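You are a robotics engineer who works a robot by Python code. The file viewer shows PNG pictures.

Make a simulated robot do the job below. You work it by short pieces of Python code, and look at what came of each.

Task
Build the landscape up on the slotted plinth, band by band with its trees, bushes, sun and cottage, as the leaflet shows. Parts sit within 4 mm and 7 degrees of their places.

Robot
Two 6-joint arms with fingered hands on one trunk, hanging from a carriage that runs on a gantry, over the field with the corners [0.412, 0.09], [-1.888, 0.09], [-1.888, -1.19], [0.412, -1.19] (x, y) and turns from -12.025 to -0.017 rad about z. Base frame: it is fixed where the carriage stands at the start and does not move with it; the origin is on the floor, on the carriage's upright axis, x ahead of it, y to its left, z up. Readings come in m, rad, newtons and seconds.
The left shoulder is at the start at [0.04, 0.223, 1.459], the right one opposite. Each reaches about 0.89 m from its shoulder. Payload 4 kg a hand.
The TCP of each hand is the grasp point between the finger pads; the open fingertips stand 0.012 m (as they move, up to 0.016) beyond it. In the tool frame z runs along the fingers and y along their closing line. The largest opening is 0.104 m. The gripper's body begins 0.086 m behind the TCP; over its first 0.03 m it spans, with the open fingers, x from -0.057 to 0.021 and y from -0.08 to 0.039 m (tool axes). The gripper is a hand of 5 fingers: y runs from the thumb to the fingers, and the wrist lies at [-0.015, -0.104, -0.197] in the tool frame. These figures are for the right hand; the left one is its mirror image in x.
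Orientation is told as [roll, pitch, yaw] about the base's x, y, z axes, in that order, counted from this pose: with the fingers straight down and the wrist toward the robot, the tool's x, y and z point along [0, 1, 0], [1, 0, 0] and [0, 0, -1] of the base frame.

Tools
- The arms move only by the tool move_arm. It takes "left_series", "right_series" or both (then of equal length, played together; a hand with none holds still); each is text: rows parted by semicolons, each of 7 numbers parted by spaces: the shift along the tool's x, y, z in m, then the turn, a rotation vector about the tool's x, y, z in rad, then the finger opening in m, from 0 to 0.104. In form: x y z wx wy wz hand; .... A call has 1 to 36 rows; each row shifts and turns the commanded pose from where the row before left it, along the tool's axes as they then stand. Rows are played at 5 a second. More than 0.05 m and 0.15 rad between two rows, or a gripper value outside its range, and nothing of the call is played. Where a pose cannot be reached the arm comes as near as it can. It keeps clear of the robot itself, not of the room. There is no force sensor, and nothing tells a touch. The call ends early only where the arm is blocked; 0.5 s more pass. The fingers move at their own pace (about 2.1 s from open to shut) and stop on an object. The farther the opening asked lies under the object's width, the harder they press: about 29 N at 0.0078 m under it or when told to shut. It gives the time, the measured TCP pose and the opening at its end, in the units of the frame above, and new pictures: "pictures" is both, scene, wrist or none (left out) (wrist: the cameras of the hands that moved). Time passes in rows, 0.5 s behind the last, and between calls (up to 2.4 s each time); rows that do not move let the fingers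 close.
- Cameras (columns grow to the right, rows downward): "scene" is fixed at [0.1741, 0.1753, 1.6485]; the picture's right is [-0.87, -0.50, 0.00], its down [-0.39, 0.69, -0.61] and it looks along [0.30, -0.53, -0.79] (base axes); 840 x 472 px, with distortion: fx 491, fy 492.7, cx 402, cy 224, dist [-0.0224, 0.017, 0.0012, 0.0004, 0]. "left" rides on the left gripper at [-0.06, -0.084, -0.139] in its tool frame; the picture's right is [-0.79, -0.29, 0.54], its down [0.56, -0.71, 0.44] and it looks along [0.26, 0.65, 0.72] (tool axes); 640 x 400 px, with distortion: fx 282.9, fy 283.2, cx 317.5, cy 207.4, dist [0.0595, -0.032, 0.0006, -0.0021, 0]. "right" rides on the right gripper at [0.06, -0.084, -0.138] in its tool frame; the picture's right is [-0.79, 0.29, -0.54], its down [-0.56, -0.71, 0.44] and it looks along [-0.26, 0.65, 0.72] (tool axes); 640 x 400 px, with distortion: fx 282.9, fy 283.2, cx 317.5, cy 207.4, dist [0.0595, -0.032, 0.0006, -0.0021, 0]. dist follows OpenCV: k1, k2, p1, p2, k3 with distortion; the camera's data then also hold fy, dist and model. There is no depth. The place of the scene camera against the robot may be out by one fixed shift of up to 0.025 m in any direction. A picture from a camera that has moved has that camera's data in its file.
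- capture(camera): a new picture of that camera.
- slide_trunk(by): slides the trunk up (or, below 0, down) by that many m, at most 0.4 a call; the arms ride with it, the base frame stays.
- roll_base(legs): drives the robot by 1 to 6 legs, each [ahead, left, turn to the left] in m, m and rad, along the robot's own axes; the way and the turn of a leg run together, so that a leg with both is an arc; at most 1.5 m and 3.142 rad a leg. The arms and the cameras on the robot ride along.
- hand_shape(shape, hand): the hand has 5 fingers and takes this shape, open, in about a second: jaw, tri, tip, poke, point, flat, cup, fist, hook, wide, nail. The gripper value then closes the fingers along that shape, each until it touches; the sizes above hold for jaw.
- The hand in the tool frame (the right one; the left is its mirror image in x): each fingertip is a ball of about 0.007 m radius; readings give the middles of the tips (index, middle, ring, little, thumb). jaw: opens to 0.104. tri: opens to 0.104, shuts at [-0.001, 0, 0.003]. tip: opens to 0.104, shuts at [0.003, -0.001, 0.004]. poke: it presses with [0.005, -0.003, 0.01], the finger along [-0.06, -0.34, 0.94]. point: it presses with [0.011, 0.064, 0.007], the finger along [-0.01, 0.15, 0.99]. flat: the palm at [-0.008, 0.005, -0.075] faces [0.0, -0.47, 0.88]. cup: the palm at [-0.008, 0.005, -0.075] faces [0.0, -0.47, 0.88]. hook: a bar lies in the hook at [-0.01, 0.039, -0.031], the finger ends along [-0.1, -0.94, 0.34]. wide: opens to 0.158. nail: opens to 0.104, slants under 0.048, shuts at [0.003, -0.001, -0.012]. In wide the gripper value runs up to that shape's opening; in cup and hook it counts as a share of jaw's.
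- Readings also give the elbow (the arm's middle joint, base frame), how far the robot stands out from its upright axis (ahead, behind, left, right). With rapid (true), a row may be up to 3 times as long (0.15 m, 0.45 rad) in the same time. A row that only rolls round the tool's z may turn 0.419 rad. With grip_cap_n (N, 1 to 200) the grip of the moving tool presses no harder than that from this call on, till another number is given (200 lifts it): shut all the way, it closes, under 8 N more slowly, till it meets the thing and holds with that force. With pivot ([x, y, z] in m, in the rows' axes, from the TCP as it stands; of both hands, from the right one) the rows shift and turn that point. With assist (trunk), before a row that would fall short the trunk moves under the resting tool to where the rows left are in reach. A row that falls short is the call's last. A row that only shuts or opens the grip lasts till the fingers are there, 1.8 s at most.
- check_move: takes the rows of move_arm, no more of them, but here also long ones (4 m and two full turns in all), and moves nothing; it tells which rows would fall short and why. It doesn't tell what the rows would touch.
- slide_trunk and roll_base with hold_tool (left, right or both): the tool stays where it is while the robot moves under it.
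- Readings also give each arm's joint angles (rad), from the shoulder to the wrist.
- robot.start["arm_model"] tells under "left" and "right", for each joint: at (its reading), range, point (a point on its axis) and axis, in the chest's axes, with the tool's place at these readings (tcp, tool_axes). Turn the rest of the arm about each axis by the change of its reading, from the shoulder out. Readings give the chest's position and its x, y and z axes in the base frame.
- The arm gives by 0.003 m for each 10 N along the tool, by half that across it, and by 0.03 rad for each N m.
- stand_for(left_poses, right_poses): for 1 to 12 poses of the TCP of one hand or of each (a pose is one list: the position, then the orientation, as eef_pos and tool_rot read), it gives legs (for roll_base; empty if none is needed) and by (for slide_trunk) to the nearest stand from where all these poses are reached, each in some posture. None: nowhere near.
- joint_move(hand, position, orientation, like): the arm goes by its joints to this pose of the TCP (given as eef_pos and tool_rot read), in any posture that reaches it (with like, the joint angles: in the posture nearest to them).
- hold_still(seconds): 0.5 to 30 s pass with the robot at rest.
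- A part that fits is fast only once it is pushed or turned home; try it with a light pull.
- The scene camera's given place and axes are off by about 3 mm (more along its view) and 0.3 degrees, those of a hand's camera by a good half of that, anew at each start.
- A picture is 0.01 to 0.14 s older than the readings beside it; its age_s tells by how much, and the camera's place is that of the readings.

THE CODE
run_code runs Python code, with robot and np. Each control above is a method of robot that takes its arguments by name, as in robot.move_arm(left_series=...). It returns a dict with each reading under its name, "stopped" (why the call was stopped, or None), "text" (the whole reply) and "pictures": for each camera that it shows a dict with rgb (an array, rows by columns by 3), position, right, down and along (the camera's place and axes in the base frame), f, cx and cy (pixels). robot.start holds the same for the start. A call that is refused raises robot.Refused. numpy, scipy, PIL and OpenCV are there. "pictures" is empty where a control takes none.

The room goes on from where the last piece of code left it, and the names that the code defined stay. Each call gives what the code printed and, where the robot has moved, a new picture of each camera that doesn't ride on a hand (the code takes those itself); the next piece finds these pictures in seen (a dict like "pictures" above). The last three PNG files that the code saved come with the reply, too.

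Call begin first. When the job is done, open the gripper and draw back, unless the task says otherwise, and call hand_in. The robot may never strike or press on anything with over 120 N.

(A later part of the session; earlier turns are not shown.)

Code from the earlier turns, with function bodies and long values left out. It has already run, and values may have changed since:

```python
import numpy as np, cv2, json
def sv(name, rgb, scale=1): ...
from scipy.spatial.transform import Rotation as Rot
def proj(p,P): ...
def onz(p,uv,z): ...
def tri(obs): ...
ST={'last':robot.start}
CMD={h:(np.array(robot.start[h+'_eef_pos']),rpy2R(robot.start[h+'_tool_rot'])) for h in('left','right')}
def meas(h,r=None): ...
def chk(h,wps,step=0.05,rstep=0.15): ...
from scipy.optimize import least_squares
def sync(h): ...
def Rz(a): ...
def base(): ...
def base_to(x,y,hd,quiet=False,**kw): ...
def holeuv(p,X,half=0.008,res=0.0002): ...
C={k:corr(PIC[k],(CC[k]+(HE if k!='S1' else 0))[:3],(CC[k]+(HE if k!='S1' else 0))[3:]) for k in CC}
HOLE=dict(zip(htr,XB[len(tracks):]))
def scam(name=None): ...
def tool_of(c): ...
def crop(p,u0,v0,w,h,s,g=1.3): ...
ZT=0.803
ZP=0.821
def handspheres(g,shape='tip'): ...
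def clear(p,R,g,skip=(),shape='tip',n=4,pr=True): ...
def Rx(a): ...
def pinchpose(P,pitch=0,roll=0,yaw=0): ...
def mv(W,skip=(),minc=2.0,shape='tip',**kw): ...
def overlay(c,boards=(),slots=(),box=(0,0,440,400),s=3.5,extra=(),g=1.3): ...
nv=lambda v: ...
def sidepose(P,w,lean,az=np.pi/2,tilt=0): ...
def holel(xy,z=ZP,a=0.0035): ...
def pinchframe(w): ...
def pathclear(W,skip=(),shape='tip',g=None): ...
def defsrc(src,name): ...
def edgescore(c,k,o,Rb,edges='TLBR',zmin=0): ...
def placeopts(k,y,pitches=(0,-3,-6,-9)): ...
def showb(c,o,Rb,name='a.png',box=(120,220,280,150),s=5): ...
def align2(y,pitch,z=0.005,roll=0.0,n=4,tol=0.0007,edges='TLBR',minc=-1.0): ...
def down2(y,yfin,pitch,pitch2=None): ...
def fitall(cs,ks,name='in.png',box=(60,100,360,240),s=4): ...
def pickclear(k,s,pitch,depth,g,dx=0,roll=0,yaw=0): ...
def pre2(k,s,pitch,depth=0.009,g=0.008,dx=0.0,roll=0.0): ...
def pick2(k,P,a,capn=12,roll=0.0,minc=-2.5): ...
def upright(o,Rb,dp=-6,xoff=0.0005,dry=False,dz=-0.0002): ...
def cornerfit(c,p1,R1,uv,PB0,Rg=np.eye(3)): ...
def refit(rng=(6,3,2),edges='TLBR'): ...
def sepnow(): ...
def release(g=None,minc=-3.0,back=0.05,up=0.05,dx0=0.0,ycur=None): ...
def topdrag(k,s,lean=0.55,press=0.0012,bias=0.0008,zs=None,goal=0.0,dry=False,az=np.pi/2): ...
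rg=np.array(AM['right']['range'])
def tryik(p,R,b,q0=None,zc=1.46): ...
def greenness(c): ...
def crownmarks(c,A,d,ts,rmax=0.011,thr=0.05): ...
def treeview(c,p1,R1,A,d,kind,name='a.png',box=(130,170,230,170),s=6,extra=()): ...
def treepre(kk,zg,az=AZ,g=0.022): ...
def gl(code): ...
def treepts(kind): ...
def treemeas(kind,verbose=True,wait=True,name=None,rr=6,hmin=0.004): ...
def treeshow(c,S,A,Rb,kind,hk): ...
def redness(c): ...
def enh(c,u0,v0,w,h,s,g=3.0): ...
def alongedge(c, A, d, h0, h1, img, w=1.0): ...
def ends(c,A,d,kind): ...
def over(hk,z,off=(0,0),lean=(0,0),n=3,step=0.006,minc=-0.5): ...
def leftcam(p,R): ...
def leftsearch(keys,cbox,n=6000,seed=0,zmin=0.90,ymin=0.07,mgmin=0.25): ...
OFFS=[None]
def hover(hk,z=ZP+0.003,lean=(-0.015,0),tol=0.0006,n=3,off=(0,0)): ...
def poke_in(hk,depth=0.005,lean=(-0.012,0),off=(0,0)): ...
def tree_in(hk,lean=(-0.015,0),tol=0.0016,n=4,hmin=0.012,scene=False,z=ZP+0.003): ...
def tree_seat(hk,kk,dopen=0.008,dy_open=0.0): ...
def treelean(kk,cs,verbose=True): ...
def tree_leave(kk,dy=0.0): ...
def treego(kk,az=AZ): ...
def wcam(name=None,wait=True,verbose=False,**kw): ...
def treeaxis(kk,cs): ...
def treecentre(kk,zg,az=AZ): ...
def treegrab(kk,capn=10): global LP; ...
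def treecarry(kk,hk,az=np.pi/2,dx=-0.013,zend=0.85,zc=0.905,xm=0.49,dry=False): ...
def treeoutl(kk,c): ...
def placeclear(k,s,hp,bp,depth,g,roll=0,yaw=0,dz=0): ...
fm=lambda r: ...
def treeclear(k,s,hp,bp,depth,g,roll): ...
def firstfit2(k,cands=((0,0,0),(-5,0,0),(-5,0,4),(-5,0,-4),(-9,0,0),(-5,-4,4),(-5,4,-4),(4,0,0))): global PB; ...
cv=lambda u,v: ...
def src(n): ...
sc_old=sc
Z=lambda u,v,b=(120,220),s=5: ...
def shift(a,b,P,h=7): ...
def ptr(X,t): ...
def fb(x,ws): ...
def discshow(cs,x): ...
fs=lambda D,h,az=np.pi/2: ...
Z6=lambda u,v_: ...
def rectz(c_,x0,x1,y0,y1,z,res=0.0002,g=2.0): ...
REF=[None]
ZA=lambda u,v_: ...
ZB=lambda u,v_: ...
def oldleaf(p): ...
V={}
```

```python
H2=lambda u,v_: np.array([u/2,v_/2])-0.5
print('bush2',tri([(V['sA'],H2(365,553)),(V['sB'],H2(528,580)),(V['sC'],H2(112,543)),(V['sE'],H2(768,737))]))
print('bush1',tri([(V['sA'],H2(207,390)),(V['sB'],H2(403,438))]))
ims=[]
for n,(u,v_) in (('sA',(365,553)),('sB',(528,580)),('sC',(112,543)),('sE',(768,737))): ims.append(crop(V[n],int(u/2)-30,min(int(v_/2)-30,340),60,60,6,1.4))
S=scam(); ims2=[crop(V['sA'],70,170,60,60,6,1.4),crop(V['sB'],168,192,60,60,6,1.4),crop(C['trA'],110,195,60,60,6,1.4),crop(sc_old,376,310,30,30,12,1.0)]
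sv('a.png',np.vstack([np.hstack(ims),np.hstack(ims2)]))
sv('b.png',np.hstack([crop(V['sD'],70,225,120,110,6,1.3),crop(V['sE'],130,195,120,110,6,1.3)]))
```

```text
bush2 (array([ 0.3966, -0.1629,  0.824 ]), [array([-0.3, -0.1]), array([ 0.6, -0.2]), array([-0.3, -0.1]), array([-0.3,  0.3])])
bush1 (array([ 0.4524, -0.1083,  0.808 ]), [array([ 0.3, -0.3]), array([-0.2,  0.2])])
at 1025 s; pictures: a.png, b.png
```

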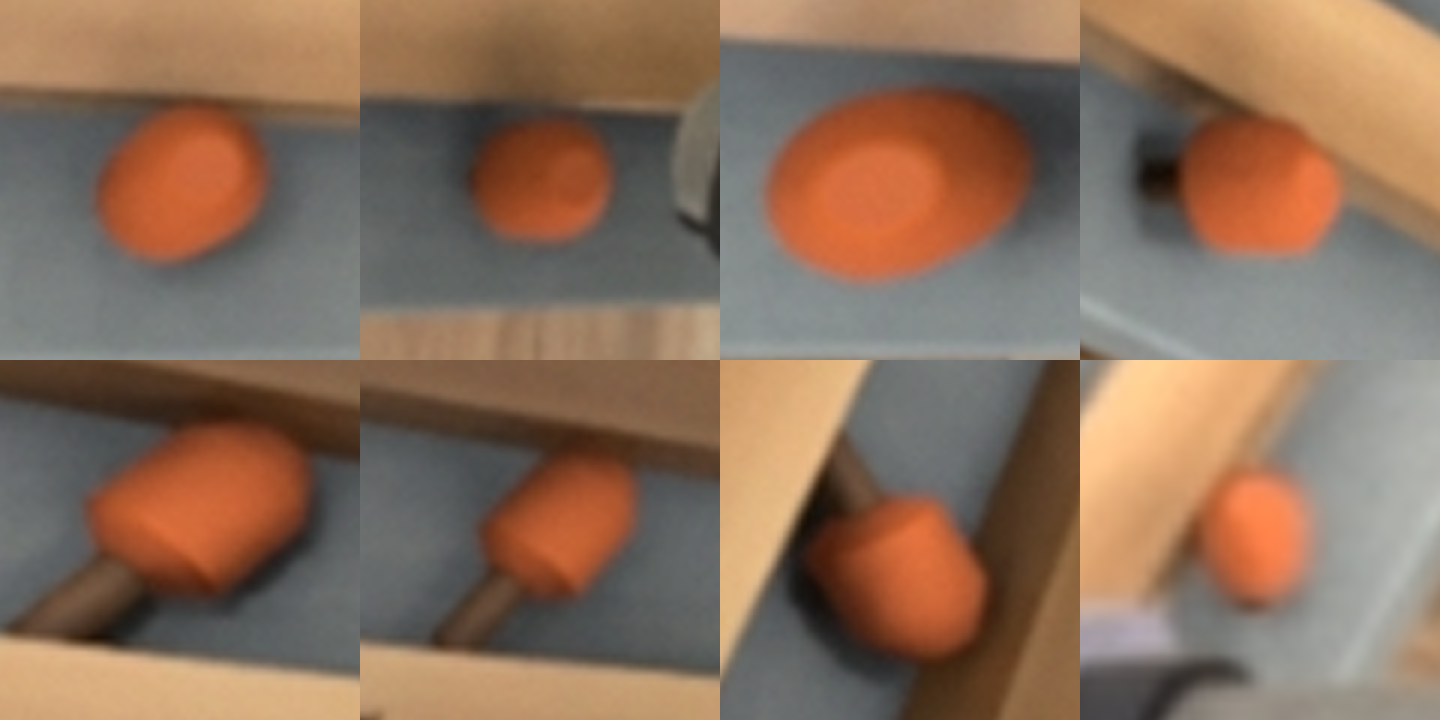

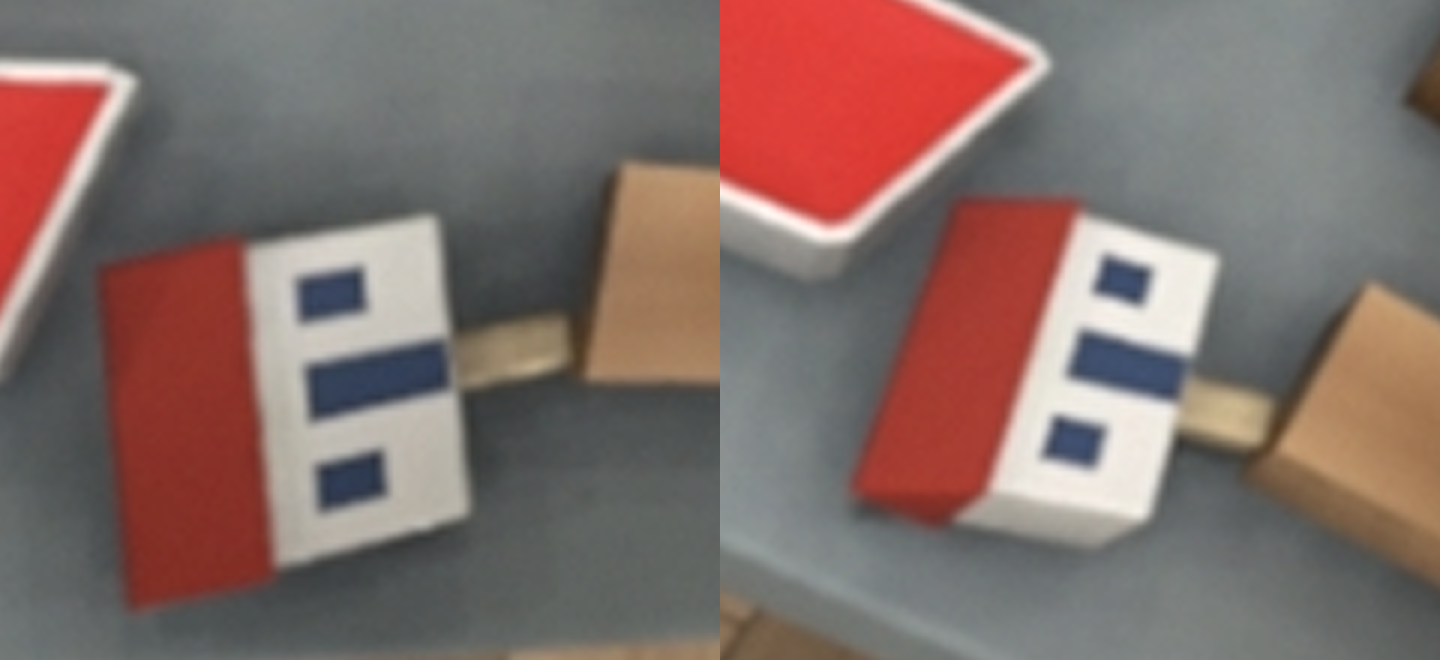

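```python
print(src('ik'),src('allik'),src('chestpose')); print(rg); q_now=np.array(ST['last']['right_joint angles']); print(q_now,base())
def scan(P,ln,b,azs,w=0.03):
    out=[]
    for sgn in (1,-1):
        q=None
        for az in (np.arange(0,181,15)*sgn):
            p,R=sidepose(np.array(P),w,ln,az=np.radians(az)); qq,e,m=tryik(p,R,b,q0=q)
            if e>1 or m<0.02: break
            q=qq; out.append((az,qq,m))
    return sorted(out,key=lambda x:x[0])
for P_ in ([0.403,0.015,0.815],[0.463,-0.30,0.815],[0.55,-0.35,0.83]):
    for b in ([-0.06,0.068,0.35],[-0.06,0.068,0.0],[-0.06,0.068,-0.4]):
        o_=scan(P_,0.0,b,None); print(P_,b,(o_[0][0],o_[0][1],o_[-1][0],o_[-1][1]) if o_ else None)
```

```text
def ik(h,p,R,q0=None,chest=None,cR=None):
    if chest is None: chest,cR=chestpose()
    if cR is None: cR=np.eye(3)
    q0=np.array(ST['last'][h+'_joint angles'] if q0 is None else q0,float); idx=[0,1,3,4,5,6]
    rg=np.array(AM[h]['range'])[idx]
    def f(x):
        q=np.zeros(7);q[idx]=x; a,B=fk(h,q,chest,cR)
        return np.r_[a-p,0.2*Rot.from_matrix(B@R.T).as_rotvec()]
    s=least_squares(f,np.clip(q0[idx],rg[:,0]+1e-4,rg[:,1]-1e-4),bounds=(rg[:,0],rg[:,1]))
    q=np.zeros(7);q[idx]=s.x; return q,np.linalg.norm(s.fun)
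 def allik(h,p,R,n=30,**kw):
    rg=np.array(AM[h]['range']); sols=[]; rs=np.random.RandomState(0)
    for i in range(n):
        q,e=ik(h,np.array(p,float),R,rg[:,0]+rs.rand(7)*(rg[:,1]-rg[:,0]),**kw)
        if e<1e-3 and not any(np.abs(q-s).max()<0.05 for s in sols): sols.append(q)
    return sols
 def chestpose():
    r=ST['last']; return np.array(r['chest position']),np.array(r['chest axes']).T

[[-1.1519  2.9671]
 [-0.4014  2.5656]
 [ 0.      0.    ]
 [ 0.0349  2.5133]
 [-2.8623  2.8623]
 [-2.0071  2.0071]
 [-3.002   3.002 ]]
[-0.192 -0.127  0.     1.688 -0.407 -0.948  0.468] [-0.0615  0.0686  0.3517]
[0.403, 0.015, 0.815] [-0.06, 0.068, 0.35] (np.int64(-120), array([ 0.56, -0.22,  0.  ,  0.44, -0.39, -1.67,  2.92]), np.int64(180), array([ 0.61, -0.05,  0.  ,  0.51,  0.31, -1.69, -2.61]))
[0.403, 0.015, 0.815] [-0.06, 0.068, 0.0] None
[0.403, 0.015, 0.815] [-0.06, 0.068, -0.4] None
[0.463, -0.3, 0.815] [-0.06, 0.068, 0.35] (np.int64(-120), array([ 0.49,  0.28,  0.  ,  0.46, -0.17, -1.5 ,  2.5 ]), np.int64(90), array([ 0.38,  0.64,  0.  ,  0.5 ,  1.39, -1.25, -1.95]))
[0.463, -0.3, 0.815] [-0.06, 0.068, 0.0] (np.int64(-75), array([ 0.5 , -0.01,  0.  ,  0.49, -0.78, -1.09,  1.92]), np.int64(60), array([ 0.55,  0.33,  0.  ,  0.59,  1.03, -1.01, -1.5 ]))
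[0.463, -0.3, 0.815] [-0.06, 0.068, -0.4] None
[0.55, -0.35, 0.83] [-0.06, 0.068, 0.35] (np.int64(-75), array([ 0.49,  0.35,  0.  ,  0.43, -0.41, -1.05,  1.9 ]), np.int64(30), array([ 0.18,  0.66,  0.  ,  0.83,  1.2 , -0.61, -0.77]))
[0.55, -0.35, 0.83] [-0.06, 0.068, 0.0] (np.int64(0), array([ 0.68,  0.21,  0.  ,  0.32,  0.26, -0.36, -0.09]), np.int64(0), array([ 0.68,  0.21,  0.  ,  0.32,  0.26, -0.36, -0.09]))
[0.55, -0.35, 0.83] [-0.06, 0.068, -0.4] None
at 1025 s; pictures: none, as the robot has not moved
```

```python
ZD=lambda u,v_: np.array([70+u/6,225+v_/6])-0.5; ZE=lambda u,v_: np.array([130+(u-720)/6,195+v_/6])-0.5
pairs={'ridge+':((99,268),(955,200)),'ridge-':((131,610),(852,494)),'eave+':((241,237),(1079,198)),'eave-':((274,572),(989,494)),'bot+':((437,213),(1220,255)),'bot-':((470,516),(1148,517)),
'doorT+':((305,366),(1078,329)),'doorT-':((311,419),(1067,375)),'doorB+':((444,340),(1190,358)),'doorB-':((449,389),(1178,402)),
'w1a':((296,276),(1102,255)),'w1b':((363,265),(1153,266)),'w1c':((367,313),(1144,306)),'w1d':((301,325),(1092,290)),
'w2a':((315,463),(1052,415)),'w2b':((382,450),(1105,428)),'w2c':((387,498),(1095,470)),'w2d':((320,512),(1041,455)),'peg+':((568,313),(1277,396))}
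T3={}
for n,(a_,b_) in pairs.items():
    X,res=tri([(V['sD'],ZD(*a_)),(V['sE'],ZE(*b_))]); T3[n]=X; print(n,X,res)
print(V['sD']['position'],V['sE']['position'])
print('back bot-',onz(V['sE'],ZE(1098,548),ZT),'back eave-',onz(V['sE'],ZE(941,528),ZT))
for u_ in ((185,473),(135,580),(0,585),(0,467)): print('pan',onz(V['sD'],H2(*u_),0.817),onz(V['sD'],H2(*u_),0.813))
print(tri([(V['sD'],H2(185,474)),(V['sE'],H2(368,409))]),tri([(V['sD'],H2(135,580)),(V['sE'],H2(297,472))]))
```

```text
ridge+ [0.4165 0.0355 0.8121] [array([-0.2, -0. ]), array([0.1, 0.1])]
ridge- [0.384  0.0259 0.8116] [array([0.2, 0. ]), array([-0.2, -0.1])]
eave+ [0.4197 0.0244 0.8221] [array([-0.4, -0. ]), array([0.3, 0.2])]
eave- [0.3877 0.0148 0.8198] [array([0.4, 0. ]), array([-0.3, -0.2])]
bot+ [0.4237 0.0079 0.8182] [array([-0.1, -0. ]), array([0., 0.])]
bot- [ 0.3927 -0.0007  0.82  ] [array([-0.2, -0. ]), array([0.1, 0.1])]
doorT+ [0.4074 0.0165 0.8195] [array([-0.2, -0. ]), array([0.1, 0.1])]
doorT- [0.4022 0.0149 0.8199] [array([0.1, 0. ]), array([-0., -0.])]
doorB+ [0.4103 0.0048 0.8199] [array([0.2, 0. ]), array([-0.1, -0.1])]
doorB- [0.4054 0.0033 0.8196] [array([0.3, 0. ]), array([-0.2, -0.1])]
w1a [0.4163 0.019  0.8192] [array([-0.1, -0. ]), array([0., 0.])]
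w1b [0.4177 0.0136 0.8201] [array([-0.2, -0. ]), array([0.2, 0.1])]
w1c [0.4128 0.0122 0.8207] [array([0.1, 0. ]), array([-0.1, -0. ])]
w1d [0.4113 0.0177 0.8213] [array([-0.2, -0. ]), array([0.1, 0.1])]
w2a [0.3979 0.0137 0.8191] [array([-0., -0.]), array([0., 0.])]
w2b [0.3992 0.0083 0.8193] [array([-0.1, -0. ]), array([0.1, 0. ])]
w2c [0.3946 0.0069 0.8201] [array([0.1, 0. ]), array([-0., -0.])]
w2d [0.3933 0.0124 0.8205] [array([-0.1, -0. ]), array([0., 0.])]
peg+ [ 0.414  -0.007   0.8127] [array([0.1, 0. ]), array([-0., -0.])]
[0.4032 0.0169 1.0412] [0.335  0.0207 1.0206]
back bot- [0.3921 0.0007 0.803 ] back eave- [0.3868 0.0163 0.803 ]
pan [0.4362 0.0364 0.817 ] [0.4368 0.0367 0.813 ]
pan [0.4044 0.0411 0.817 ] [0.4045 0.0415 0.813 ]
pan [0.4022 0.0683 0.817 ] [0.4021 0.0693 0.813 ]
pan [0.4326 0.0758 0.817 ] [0.4332 0.0768 0.813 ]
(array([0.4362, 0.037 , 0.8146]), [array([-0.9, -0.1]), array([0.6, 0.4])]) (array([0.4044, 0.0418, 0.815 ]), [array([-1.2, -0. ]), array([0.8, 0.4])])
at 1025 s; pictures: none, as the robot has not moved
```

```python
defsrc('''
def cotpts(s):
    W,D,Hw,Hr,ov,ovd=s; P={}
    for n,sg in (('+',-1),('-',1)):
        P['ridge'+n]=[0,sg*(W/2+ov),Hw+Hr]; P['eave'+n]=[-D/2-ovd,sg*(W/2+ov),Hw]; P['beave'+n]=[D/2+ovd,sg*(W/2+ov),Hw]; P['bot'+n]=[-D/2,sg*W/2,0]; P['bbot'+n]=[D/2,sg*W/2,0]
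        P['top'+n]=[-D/2,sg*W/2,Hw]; P['btop'+n]=[D/2,sg*W/2,Hw]
    return {n:np.array(v) for n,v in P.items()}
def cotlines(o,Rb):
    P=cotpts(CS); L=[['ridge+','ridge-','eave-','eave+','ridge+','beave+','beave-','ridge-'],['top+','bot+','bot-','top-'],['btop+','bbot+','bbot-','btop-'],['bot+','bbot+'],['bot-','bbot-'],['eave+','beave+'],['eave-','beave-']]
    out=[np.array([P[n] for n in l]) for l in L]
    for a,b in ((1,1),(1,-1),(-1,-1),(-1,1)): out.append(np.array([[a*0.0025,b*0.0025,0],[a*0.0025,b*0.0025,-PEGL],[-b*0.0025,a*0.0025,-PEGL]]))
    return [o+l@Rb.T for l in out]
''','cotpts')
PEGL=0.0115
obsC=[(V['sD'],n,ZD(*a_)) for n,(a_,b_) in pairs.items() if n[:3] in('rid','eav','bot')]+[(V['sE'],n,ZE(*b_)) for n,(a_,b_) in pairs.items() if n[:3] in('rid','eav','bot')]
obsC+=[(V['sE'],'bbot-',ZE(1098,548)),(V['sE'],'beave-',ZE(941,528)),(V['sD'],'top+',ZD(245,246)),(V['sD'],'top-',ZD(276,566))]
u_=np.array([-0.276,0.961,0]); Rg=np.array([[0,0,-1.],np.cross(u_,[0,0,-1.]),u_]).T
def fc(x):
    Rb=Rot.from_rotvec(x[3:6]).as_matrix()@Rg; P=cotpts(x[6:]); r=[(proj(c_,x[:3]+Rb@P[n])[0]-uv)/0.4 for c_,n,uv in obsC]
    return np.r_[np.concatenate(r),[((x[:3]+Rb@P[n])[2]-ZT)/0.0004 for n in ('bbot+','bbot-','beave+','beave-')]]
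s=least_squares(fc,np.r_[0.408,0.004,0.812,0,0,0,0.032,0.018,0.0165,0.0115,0.0007,0.0007],x_scale=1e-3); CS=s.x[6:]; CO=s.x[:3]; CR=Rot.from_rotvec(s.x[3:6]).as_matrix()@Rg
print(CO,np.round(CS*1000,1),CR,np.sqrt((s.fun**2).mean()))
sv('a.png',np.hstack([overlay(V['sD'],box=(70,225,120,110),s=6,extra=cotlines(CO,CR)),overlay(V['sE'],box=(130,195,120,110),s=6,extra=cotlines(CO,CR))]))
```

```text
[0.4079 0.0043 0.8107] [32.  16.1 16.6 11.   0.9  1.1] [[-0.0322 -0.9601 -0.2773]
 [ 0.0775 -0.279   0.957 ]
 [-0.9965  0.0093  0.0834]] 0.8209478416173187
at 1025 s; pictures: a.png
```

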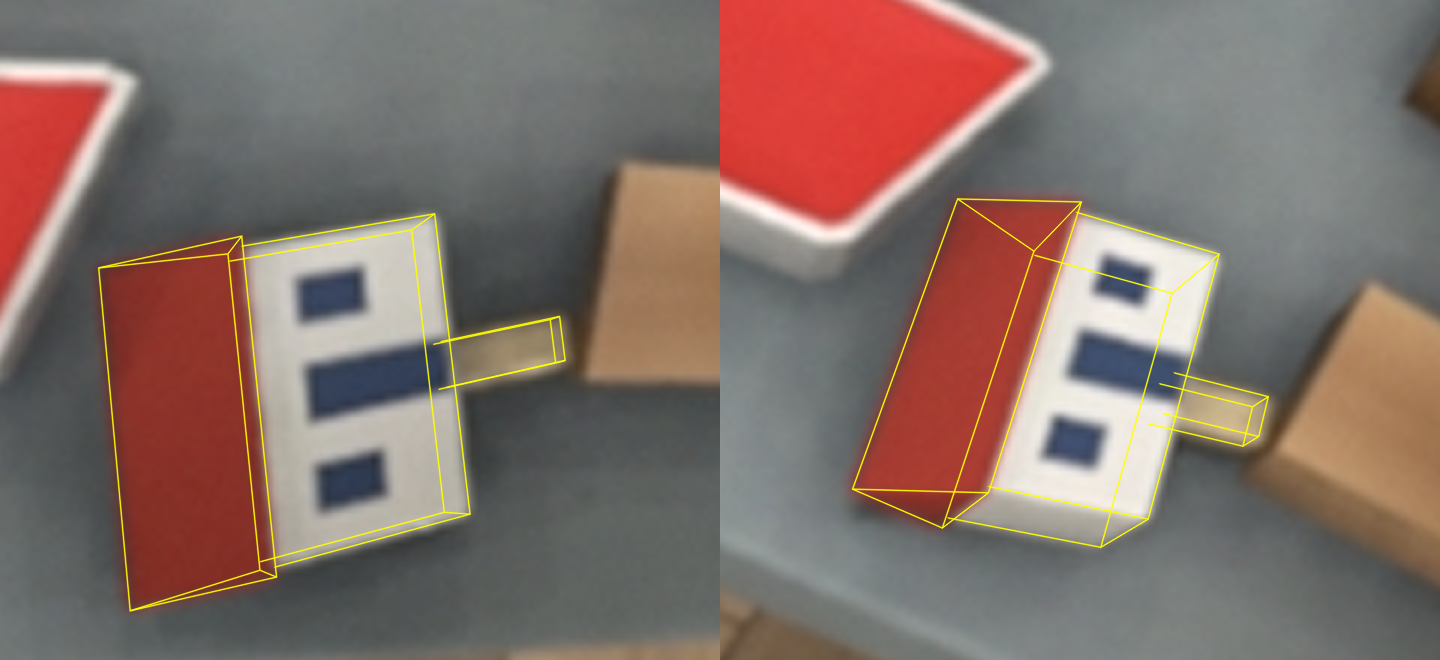

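```python
PEGL=0.012; CS=np.array([0.032,0.016,0.0166,0.011,0.001,0.001])
print('table edge',onz(V['sD'],H2(100,679),ZT),onz(V['sD'],H2(600,650),ZT),onz(V['sC'],H2(100,602),ZT),onz(V['sC'],H2(500,598),ZT))
print('strip',onz(V['sD'],H2(347,504),0.817),onz(V['sD'],H2(335,576),0.817),onz(V['sC'],H2(200,421),0.817),onz(V['sC'],H2(200,506),0.817),onz(V['sC'],H2(560,528),0.817))
LOOSE={'cot':(CO,CR),'bush2':(np.array([0.3966,-0.1629,0.803]),np.array([0,0,1.])),'bush1':(np.array([0.4524,-0.1083,0.8105])-0.021*nv([0.9,-0.42,0]),nv([0.9,-0.42,0]))}
s_=src('scened').replace("'table':P[:,2]-ZT,","'table':boxd(P,[0.376,-0.5,0.76],[0.9,0.6,ZT]),'pans':boxd(P,[0.402,0.0365,ZT],[0.62,0.45,0.8155]),'pot':boxd(P,[0.57,0.015,ZT],[0.64,0.09,0.85]),")
s_=s_.replace("    return {k:d for k,d in D.items()","""    for k,v in LOOSE.items():
        if v is None: continue
        if k=='cot':
            Q=(P-v[0])@v[1]; D[k]=np.minimum(boxd(Q,[-0.008,-0.016,0],[0.008,0.016,0.0166]),np.maximum(boxd(Q,[-0.009,-0.017,0.0166],[0.009,0.017,0.0276]),(np.abs(Q[:,0])*0.011+(Q[:,2]-0.0276)*0.009)/0.0142))
        else:
            h=(P-v[0])@v[1]; r=np.linalg.norm(P-v[0]-np.outer(h,v[1]),axis=1); d=np.c_[r-0.0077,np.abs(h-0.021)-0.009]; D[k]=np.linalg.norm(np.maximum(d,0),axis=1)+np.minimum(d.max(1),0)
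    return {k:d for k,d in D.items()""")
defsrc(s_,'scened')
def cotgrip(o,Rb,phi,h=0.0105,w=0.032):
    # closing line along -Y of the cottage, wrist on the door side tilted by phi toward the roof
    m,B=pinchframe(w); n_=-Rb[:,1]; z_=-Rb[:,0]*np.cos(phi)+Rb[:,2]*np.sin(phi); R=np.array([n_,np.cross(z_,n_),z_]).T@B.T
    return o+Rb@[0,0,h]-R@m,R
CF=np.array([*HOLE['cot'][:2],ZP])
for ph in (45,50,55,60):
    a_=clear(*cotgrip(CO,CR,np.radians(ph)),0.036,skip=['cot'],pr=False)[:3]; b_=clear(*cotgrip(CF,np.eye(3),np.radians(ph)),0.036,skip=['cot'],pr=False)[:3]
    print(ph,*[fm(x) for x in a_],'|',*[fm(x) for x in b_])
for b in ([-0.06,0.068,0.35],[-0.06,0.068,0.55],[-0.1,0.068,0.55],[-0.06,0.068,0.75],[-0.12,0.068,0.75],[-0.12,0.068,0.95],[-0.15,0.068,0.55]):
    print(b,tryik(*cotgrip(CO,CR,np.radians(50)),b),tryik(*cotgrip(CF,np.eye(3),np.radians(50)),b,q0=[0.3,0,0,1.0,-0.5,-1.2,2.3]))
```

```text
table edge [0.3769 0.0444 0.803 ] [ 0.3786 -0.1217  0.803 ] [ 0.3785 -0.1607  0.803 ] [ 0.3801 -0.2789  0.803 ]
strip [ 0.4309 -0.009   0.817 ] [ 0.4068 -0.0094  0.817 ] [ 0.4323 -0.1742  0.817 ] [ 0.4076 -0.179   0.817 ] [ 0.4092 -0.2948  0.817 ]
45  -1.2 table thumb0    3.0 pans  index0   22.5 strip index0  |   2.5 plinth index0    3.2 strip little1  10.4 dgL   thumb0 
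50  -1.3 table thumb0    2.0 pans  index0   22.6 strip index0  |   2.6 plinth index0    9.3 strip little1  10.3 dgL   thumb0 
55  -1.4 table thumb0    0.9 pans  index0   22.6 strip index0  |   2.6 plinth index0   10.3 dgL   thumb0   12.5 bush1 index0 
60  -1.5 table thumb0   -0.1 pans  index0   22.7 strip index0  |   2.7 plinth index0   10.2 dgL   thumb0   12.5 bush1 index0 
[-0.06, 0.068, 0.35] (array([ 0.01, -0.28,  0.  ,  0.8 , -1.8 , -0.94,  1.21]), np.float64(0.0), 0.12) (array([ 0.07, -0.14,  0.  ,  0.97, -1.11, -1.11,  2.92]), np.float64(0.0), 0.08)
[-0.06, 0.068, 0.55] (array([-0.08, -0.2 ,  0.  ,  0.95, -1.6 , -1.01,  1.18]), np.float64(0.0), 0.2) (array([-0.07, -0.02,  0.  ,  1.14, -0.93, -1.21,  2.96]), np.float64(0.0), 0.04)
[-0.1, 0.068, 0.55] (array([ 0.02, -0.15,  0.  ,  0.86, -1.55, -1.  ,  1.17]), np.float64(0.0), 0.25) (array([ 0.04,  0.02,  0.  ,  1.03, -0.89, -1.19,  2.96]), np.float64(0.0), 0.05)
[-0.06, 0.068, 0.75] (array([-0.18, -0.11,  0.  ,  1.08, -1.42, -1.11,  1.19]), np.float64(0.0), 0.29) (array([-0.22,  0.11,  0.  ,  1.31, -0.71, -1.33,  3.  ]), np.float64(8.2), 0.0)
[-0.12, 0.068, 0.75] (array([-0.06, -0.03,  0.  ,  0.97, -1.33, -1.08,  1.17]), np.float64(0.0), 0.37) (array([-0.08,  0.18,  0.  ,  1.15, -0.66, -1.28,  3.  ]), np.float64(4.4), 0.0)
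[-0.12, 0.068, 0.95] (array([-0.19,  0.07,  0.  ,  1.11, -1.14, -1.18,  1.21]), np.float64(0.0), 0.47) (array([-0.27,  0.34,  0.  ,  1.32, -0.38, -1.41,  3.  ]), np.float64(30.1), 0.0)
[-0.15, 0.068, 0.55] (array([ 0.15, -0.1 ,  0.  ,  0.71, -1.51, -0.97,  1.2 ]), np.float64(0.0), 0.3) (array([ 0.19,  0.06,  0.  ,  0.84, -0.87, -1.14,  2.97]), np.float64(0.0), 0.03)
at 1025 s; pictures: none, as the robot has not moved
```

```python
ph=np.radians(54); out=[]
for zc in (1.46,1.38,1.30):
  for bx in (-0.06,-0.12,-0.18):
    for hd in (0.35,0.5,0.65,0.8):
        b=[bx,0.083,hd]; a_=tryik(*cotgrip(CO,CR,ph),b,zc=zc); b_=tryik(*cotgrip(CF,np.eye(3),ph),b,q0=[0.3,0,0,1.0,-0.5,-1.2,2.3],zc=zc)
        if a_[1]<1 and b_[1]<1: out.append((min(a_[0][1]+0.2,b_[0][1]+0.2,3.0-b_[0][6]),zc,bx,hd,a_[0],b_[0]))
for o_ in sorted(out,key=lambda x:-x[0])[:14]: print(o_)
print(ST['last']['left_eef_pos'],ST['last']['left_elbow'],ST['last']['stands out'])
S=scam(); print('easel foot',onz(S,(716,250),0.0),'stool',onz(S,(500,235),0.6))
```

```text
(np.float64(0.2200000000000002), 1.3, -0.18, 0.8, array([-0.12,  0.09,  0.  ,  1.55, -1.05, -1.32,  0.63]), array([-0.15,  0.48,  0.  ,  1.67, -0.28, -1.74,  2.78]))
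(np.float64(0.17), 1.38, -0.18, 0.65, array([ 0.04, -0.03,  0.  ,  1.13, -1.29, -1.09,  0.85]), array([ 0.08,  0.23,  0.  ,  1.25, -0.57, -1.43,  2.71]))
(np.float64(0.17), 1.3, -0.12, 0.8, array([-0.24, -0.03,  0.  ,  1.67, -1.17, -1.31,  0.64]), array([-0.28,  0.41,  0.  ,  1.84, -0.36, -1.8 ,  2.8 ]))
(np.float64(0.16000000000000014), 1.38, -0.18, 0.8, array([-0.07,  0.08,  0.  ,  1.24, -1.14, -1.19,  0.88]), array([-0.1 ,  0.38,  0.  ,  1.39, -0.38, -1.51,  2.84]))
(np.float64(0.15000000000000002), 1.3, -0.18, 0.65, array([-0.01, -0.05,  0.  ,  1.44, -1.19, -1.19,  0.57]), array([ 0.06,  0.28,  0.  ,  1.53, -0.51, -1.65,  2.57]))
(np.float64(0.1299999999999999), 1.38, -0.12, 0.8, array([-0.2 , -0.01,  0.  ,  1.36, -1.23, -1.22,  0.89]), array([-0.24,  0.31,  0.  ,  1.56, -0.45, -1.57,  2.87]))
(np.float64(0.10999999999999988), 1.46, -0.12, 0.65, array([ 0.01, -0.07,  0.  ,  0.85, -1.48, -1.06,  1.19]), array([ 0.  ,  0.14,  0.  ,  1.09, -0.69, -1.26,  2.89]))
(np.float64(0.10999999999999988), 1.46, -0.18, 0.5, array([ 0.31, -0.08,  0.  ,  0.45, -1.63, -0.97,  1.3 ]), array([ 0.34,  0.08,  0.  ,  0.64, -0.83, -1.09,  2.89]))
(np.float64(0.10999999999999988), 1.46, -0.18, 0.65, array([ 0.17, -0.  ,  0.  ,  0.66, -1.45, -1.01,  1.22]), array([ 0.18,  0.19,  0.  ,  0.85, -0.66, -1.18,  2.89]))
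(np.float64(0.09000000000000001), 1.38, -0.12, 0.65, array([-0.1 , -0.11,  0.  ,  1.27, -1.37, -1.12,  0.86]), array([-0.08,  0.17,  0.  ,  1.45, -0.62, -1.49,  2.72]))
(np.float64(0.08000000000000002), 1.38, -0.06, 0.8, array([-0.31, -0.12,  0.  ,  1.45, -1.35, -1.22,  0.93]), array([-0.36,  0.22,  0.  ,  1.69, -0.54, -1.59,  2.89]))
(np.float64(0.07), 1.38, -0.18, 0.5, array([ 0.13, -0.13,  0.  ,  0.99, -1.44, -1.01,  0.86]), array([ 0.23,  0.08,  0.  ,  1.1 , -0.73, -1.34,  2.64]))
(np.float64(0.06), 1.46, -0.06, 0.65, array([-0.12, -0.14,  0.  ,  0.98, -1.55, -1.09,  1.2 ]), array([-0.15,  0.07,  0.  ,  1.26, -0.75, -1.3 ,  2.91]))
(np.float64(0.06), 1.46, -0.12, 0.5, array([ 0.11, -0.14,  0.  ,  0.72, -1.64, -1.01,  1.22]), array([ 0.13,  0.03,  0.  ,  0.95, -0.84, -1.19,  2.85]))
[0.0408, 0.3716, 0.9185] [-0.3192, 0.2347, 1.1997] [0.449, 0.251, 0.339, 0.333]
easel foot [-0.378  -1.4484  0.    ] stool [ 0.3329 -0.6202  0.6   ]
at 1025 s; pictures: none, as the robot has not moved
```

```python
pl,Rl=meas('left'); S_,r_,N_=handspheres(0.01); PL=pl+(S_*[-1,1,1])@Rl.T; b0=base()
for bn in ([-0.17,0.07,0.65],[-0.17,0.083,0.65]):
    f_=lambda X:(np.atleast_2d(X)-[b0[0],b0[1],0])@Rz(bn[2]-b0[2]).T+[bn[0],bn[1],0]
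    print('now ymax',(PL[:,1]+r_).max(),'after',(f_(PL)[:,1]+r_).max(),'elbow',f_(ST['last']['left_elbow']),'tcp',f_(pl))
    print(tryik(*cotgrip(CO,CR,ph),bn,zc=1.40),tryik(*cotgrip(CF,np.eye(3),ph),bn,q0=[0.3,0,0,1.0,-0.5,-1.2,2.3],zc=1.40))
print(CMD['right'][0])
```

```text
now ymax 0.4396281254937253 after 0.45327207679612935 elbow [[-0.4651  0.153   1.1997]] tcp [[-0.1623  0.3875  0.9185]]
(array([ 0.06, -0.05,  0.  ,  1.03, -1.35, -1.09,  0.94]), np.float64(0.0), 0.35) (array([ 0.09,  0.18,  0.  ,  1.19, -0.62, -1.39,  2.75]), np.float64(0.0), 0.25)
now ymax 0.4396281254937253 after 0.46627207679612936 elbow [[-0.4651  0.166   1.1997]] tcp [[-0.1623  0.4005  0.9185]]
(array([ 0.03, -0.03,  0.  ,  1.06, -1.33, -1.08,  0.93]), np.float64(0.0), 0.37) (array([ 0.07,  0.21,  0.  ,  1.21, -0.59, -1.38,  2.75]), np.float64(0.0), 0.25)
[ 0.4109 -0.0423  0.8833]
at 1025 s; pictures: none, as the robot has not moved
```

```python
mv([pinchpose([0.44,-0.14,0.99],np.radians(-5))],quiet=True)
base_to(-0.17,0.075,0.353); base_to(-0.17,0.075,0.65)
r=robot.slide_trunk(by=-0.06); ST['last']=r; sync('right'); sync('left'); print(r['stopped'],r['chest position'],CMD['right'][0],r['right_joint angles'])
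OFFS[0]=None; c=wcam('sF',verbose=True); sv('a.png',crop(c,0,0,640,400,2,1.2))
```

```text
path clearance (57.7, 'strip', 'index0')
base [-0.1676  0.0741  0.3517] right [0.332, -0.1376, 0.9928] [0.056, -0.116, -0.473]
base [-0.1701  0.0756  0.6506] right [0.3702, 0.0202, 0.9918] [0.056, -0.114, -0.175]
None [-0.1692, 0.0751, 1.4027] [0.3708 0.0206 0.9346] [-0.246, 0.079, 0.0, 1.984, -0.478, -1.203, 0.934]
loc: no marks
at 1031 s; pictures: scene, a.png
```

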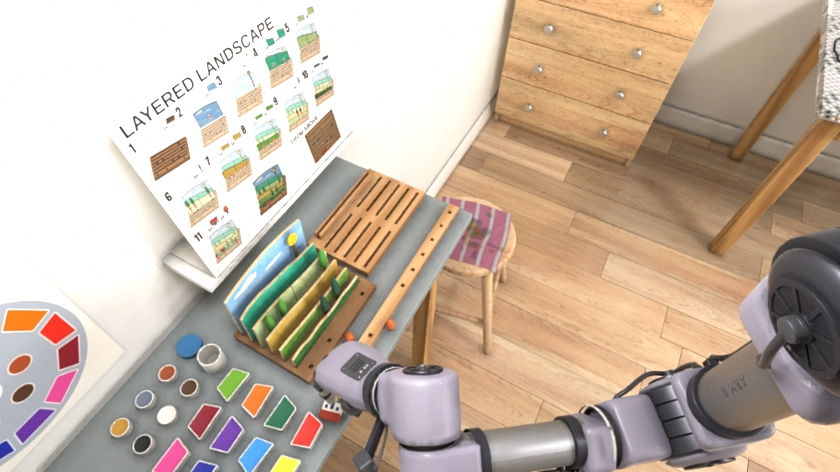

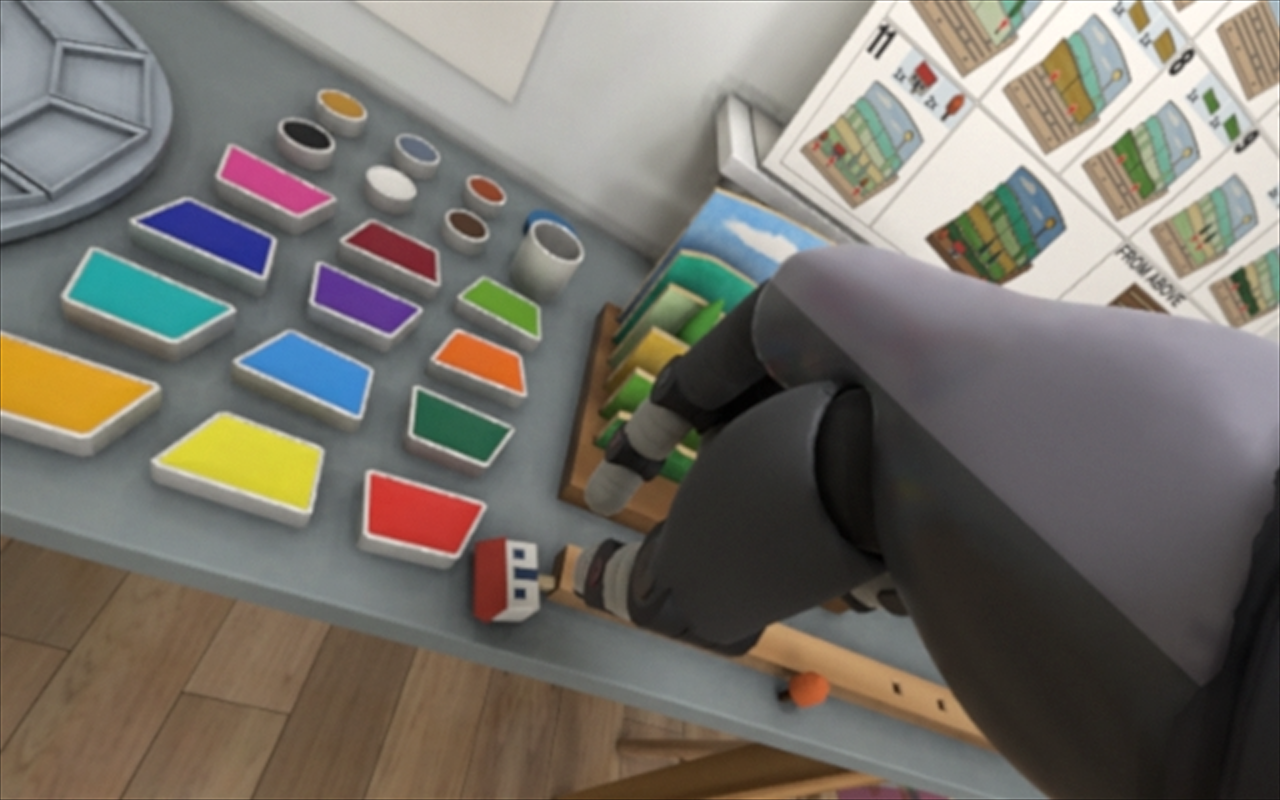

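```python
pf,Rf=cotgrip(CF,np.eye(3),ph); pp,Rp=cotgrip(CO,CR,ph)
Rm=Rp@Rot.from_rotvec(0.5*Rot.from_matrix(Rp.T@Rf).as_rotvec()).as_matrix()
W=[(np.array([0.42,-0.02,0.91]),Rm,0.036),(np.array([0.45,-0.06,0.895]),Rf),(pf+[-0.004,0,0.022],Rf)]
print(pathclear(W)); chk('right',W)
mv(W,quiet=True,step=0.02,rstep=0.1); c=wcam('cotreh',verbose=True); print(ST['last']['right_joint angles'],ST['last']['right_fingertips'],sepnow(),tool_of(c)[0]-meas('right')[0])
sv('a.png',overlay(c,box=(0,0,640,400),s=2,extra=cotlines(CF+[-0.004,0,0.022],np.eye(3))+holel(HOLE['cot'])))
```

```text
(16.4, 'dgL', 'thumb0')
every row is in reach
right fingertips at the last pose, as now bent (base frame): [[0.472, -0.095, 0.852], [0.432, -0.076, 0.886], [0.415, -0.07, 0.883], [0.399, -0.065, 0.88], [0.471, -0.07, 0.852]]
path clearance (16.4, 'dgL', 'thumb0')
loc: leaf 0 holes ['b1', 'b2'] slots 0 corr [ 1.4  0.7 -0.8 -0.4  1.5  0.6] rms 0.16 None
[0.052, 0.195, 0.0, 1.286, -0.6, -1.449, 2.728] [[0.008, 0.0233, 0.0037], [-0.0106, -0.004, -0.0476], [-0.026, -0.0072, -0.0549], [-0.0423, -0.0091, -0.0623], [0.0004, -0.0262, 0.0036]] 0.05008013578256353 [-0.0024  0.0002  0.0006]
at 1037 s; pictures: scene, a.png
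```

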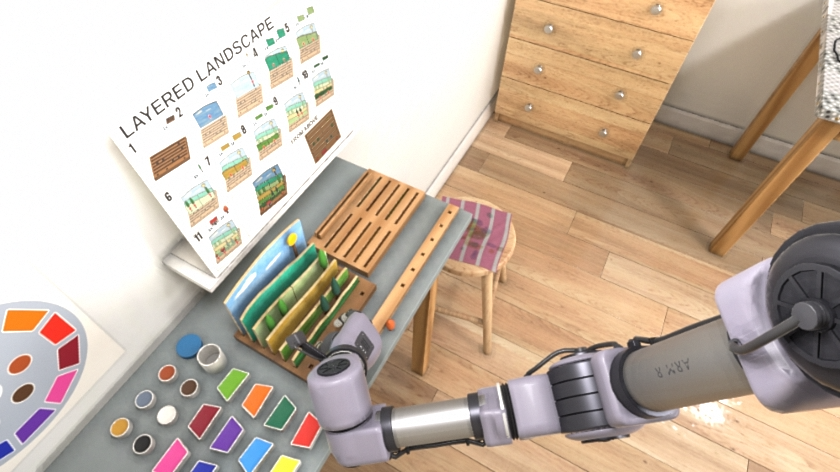

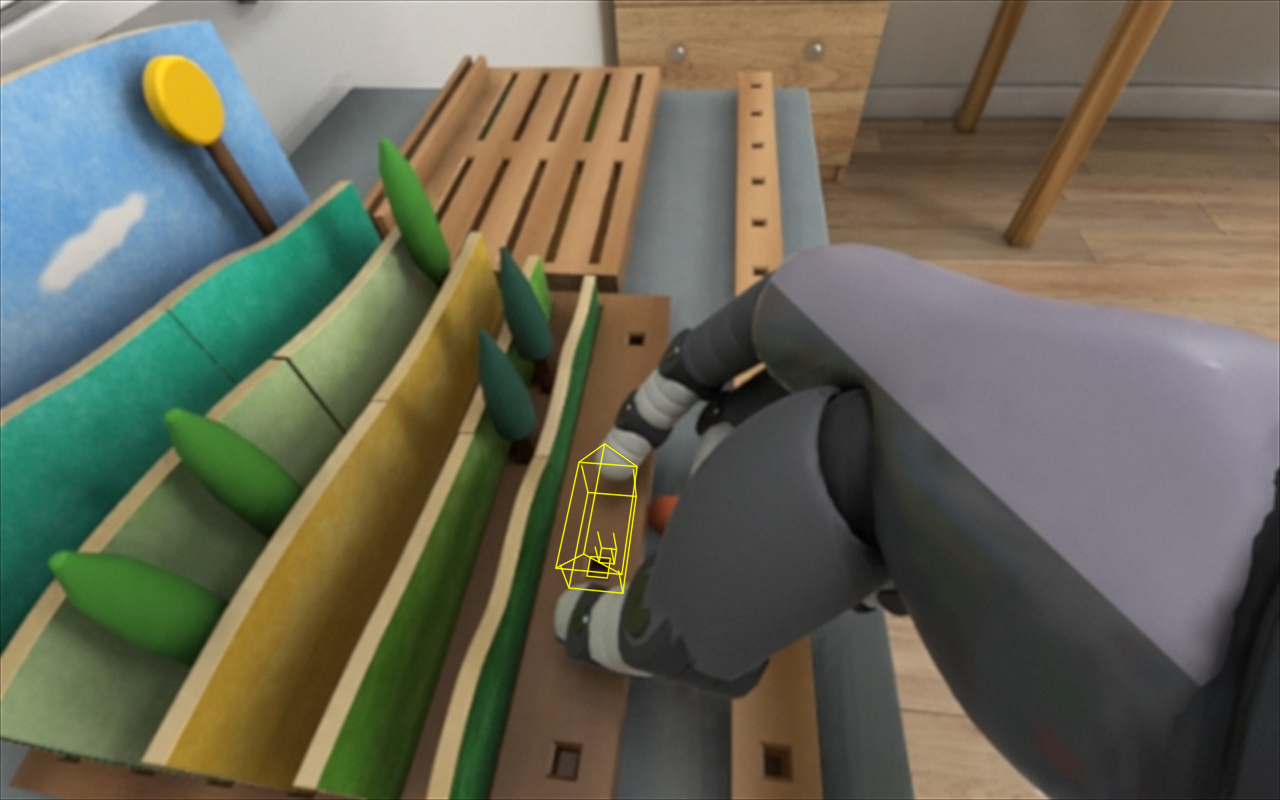

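```python
uv=holeuv(c,HOLE['cot']); print('cot resid',(onz(c,uv,HOLE['cot'][2])-HOLE['cot'])*1000)
ims=[]
for h_ in ('b1','cot','b2'):
    H_=HOLE[h_]; im=rectz(c,H_[0]-0.01,H_[0]+0.01,H_[1]-0.01,H_[1]+0.01,0.821,0.00006,2.0).copy()
    for r_,col in ((0.0029,(0,255,255)),(0.0041,(255,255,0))):
        a_=int(round((0.01-r_)/0.00006)); b_=int(round((0.01+r_)/0.00006)); cv2.rectangle(im,(a_,a_),(b_,b_),col,1)
    ims.append(im[:330,:330])
sv('b.png',np.hstack(ims))
W=[(np.array([0.45,-0.06,0.895]),Rf),(np.array([0.42,-0.02,0.90]),Rm,0.040),(pp+[0,0,0.06],Rp),(pp+[0,0,0.028],Rp)]
mv(W,quiet=True,step=0.02,rstep=0.1); c=wcam('cotpre',verbose=True); p1,R1=tool_of(c); print(ST['last']['right_joint angles'],ST['last']['right_fingertips'],sepnow(),p1-meas('right')[0],p1-CMD['right'][0])
sv('a.png',overlay(c,box=(120,150,300,220),s=4.5,extra=cotlines(CO,CR)))
```

```text
cot resid [-0.0761  0.0007  0.    ]
path clearance (13.8, 'cot', 'thumb0')
loc: no marks
  (few marks and no near fix)
[0.023, -0.052, 0.0, 1.155, -1.302, -1.119, 0.841] [[0.008, 0.0258, 0.0036], [-0.0106, -0.004, -0.0476], [-0.026, -0.0072, -0.0549], [-0.0423, -0.0091, -0.0623], [0.0, -0.0283, 0.0025]] 0.05469936014250989 [ 0.0002  0.0003 -0.0004] [ 0.0001  0.0003 -0.001 ]
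at 1044 s; pictures: scene, b.png, a.png
```

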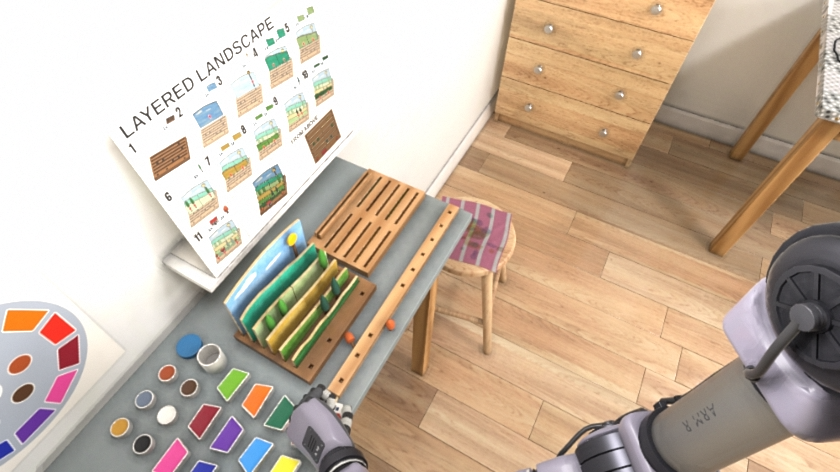

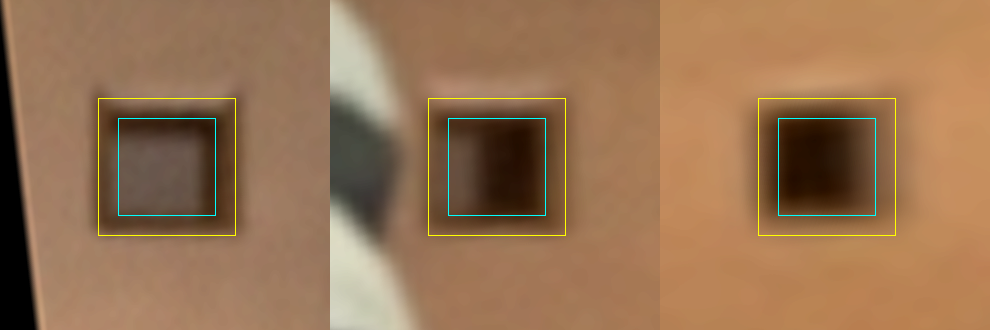

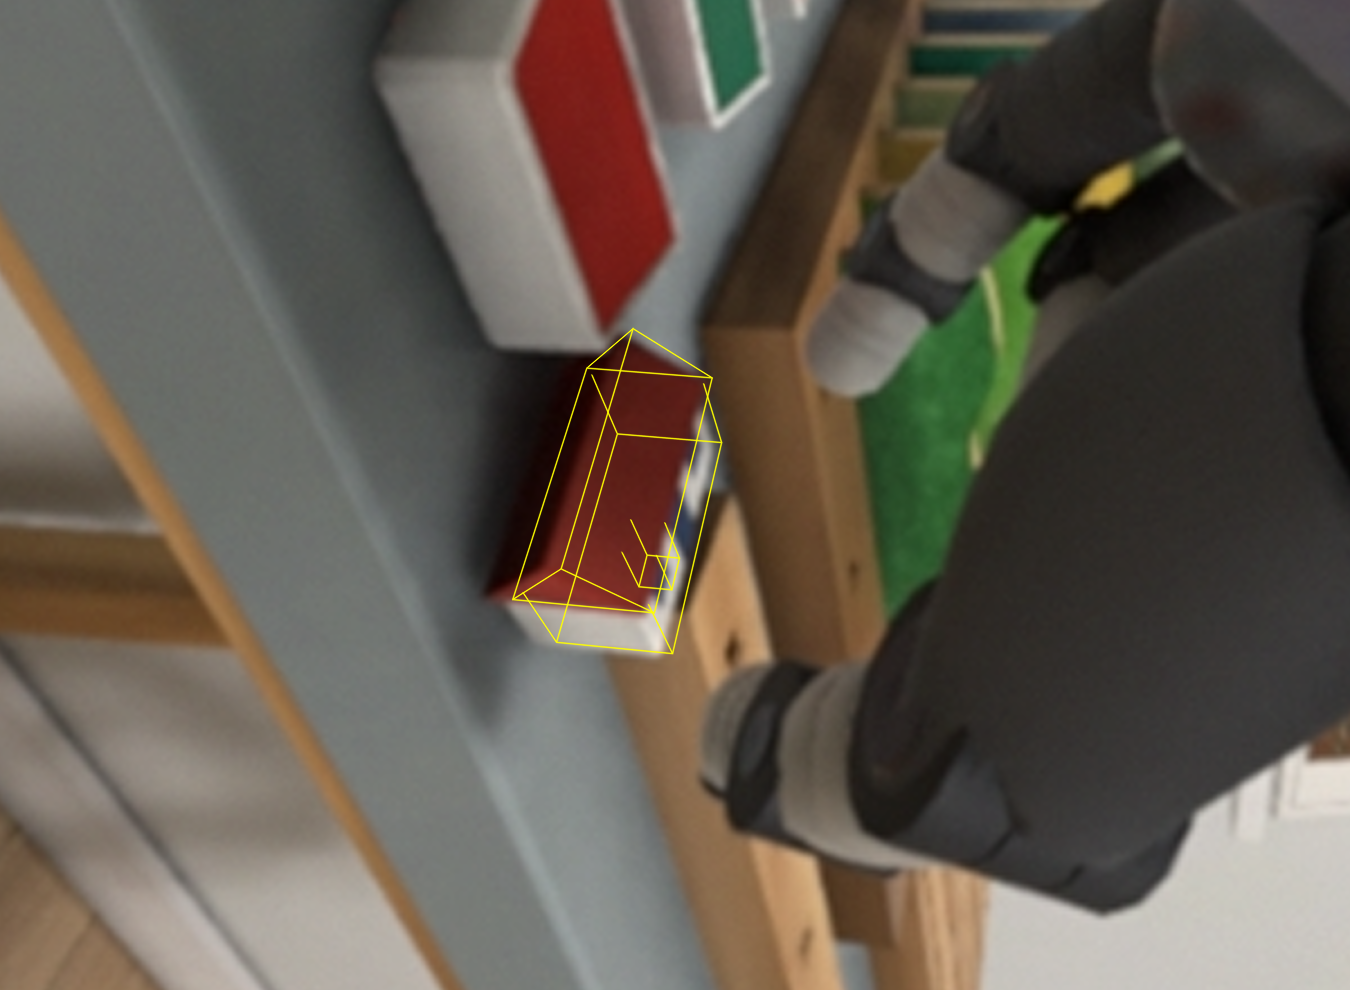

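```python
sv('a.png',crop(c,215,205,100,100,12,2.0))
```

```text
at 1044 s; pictures: a.png
```

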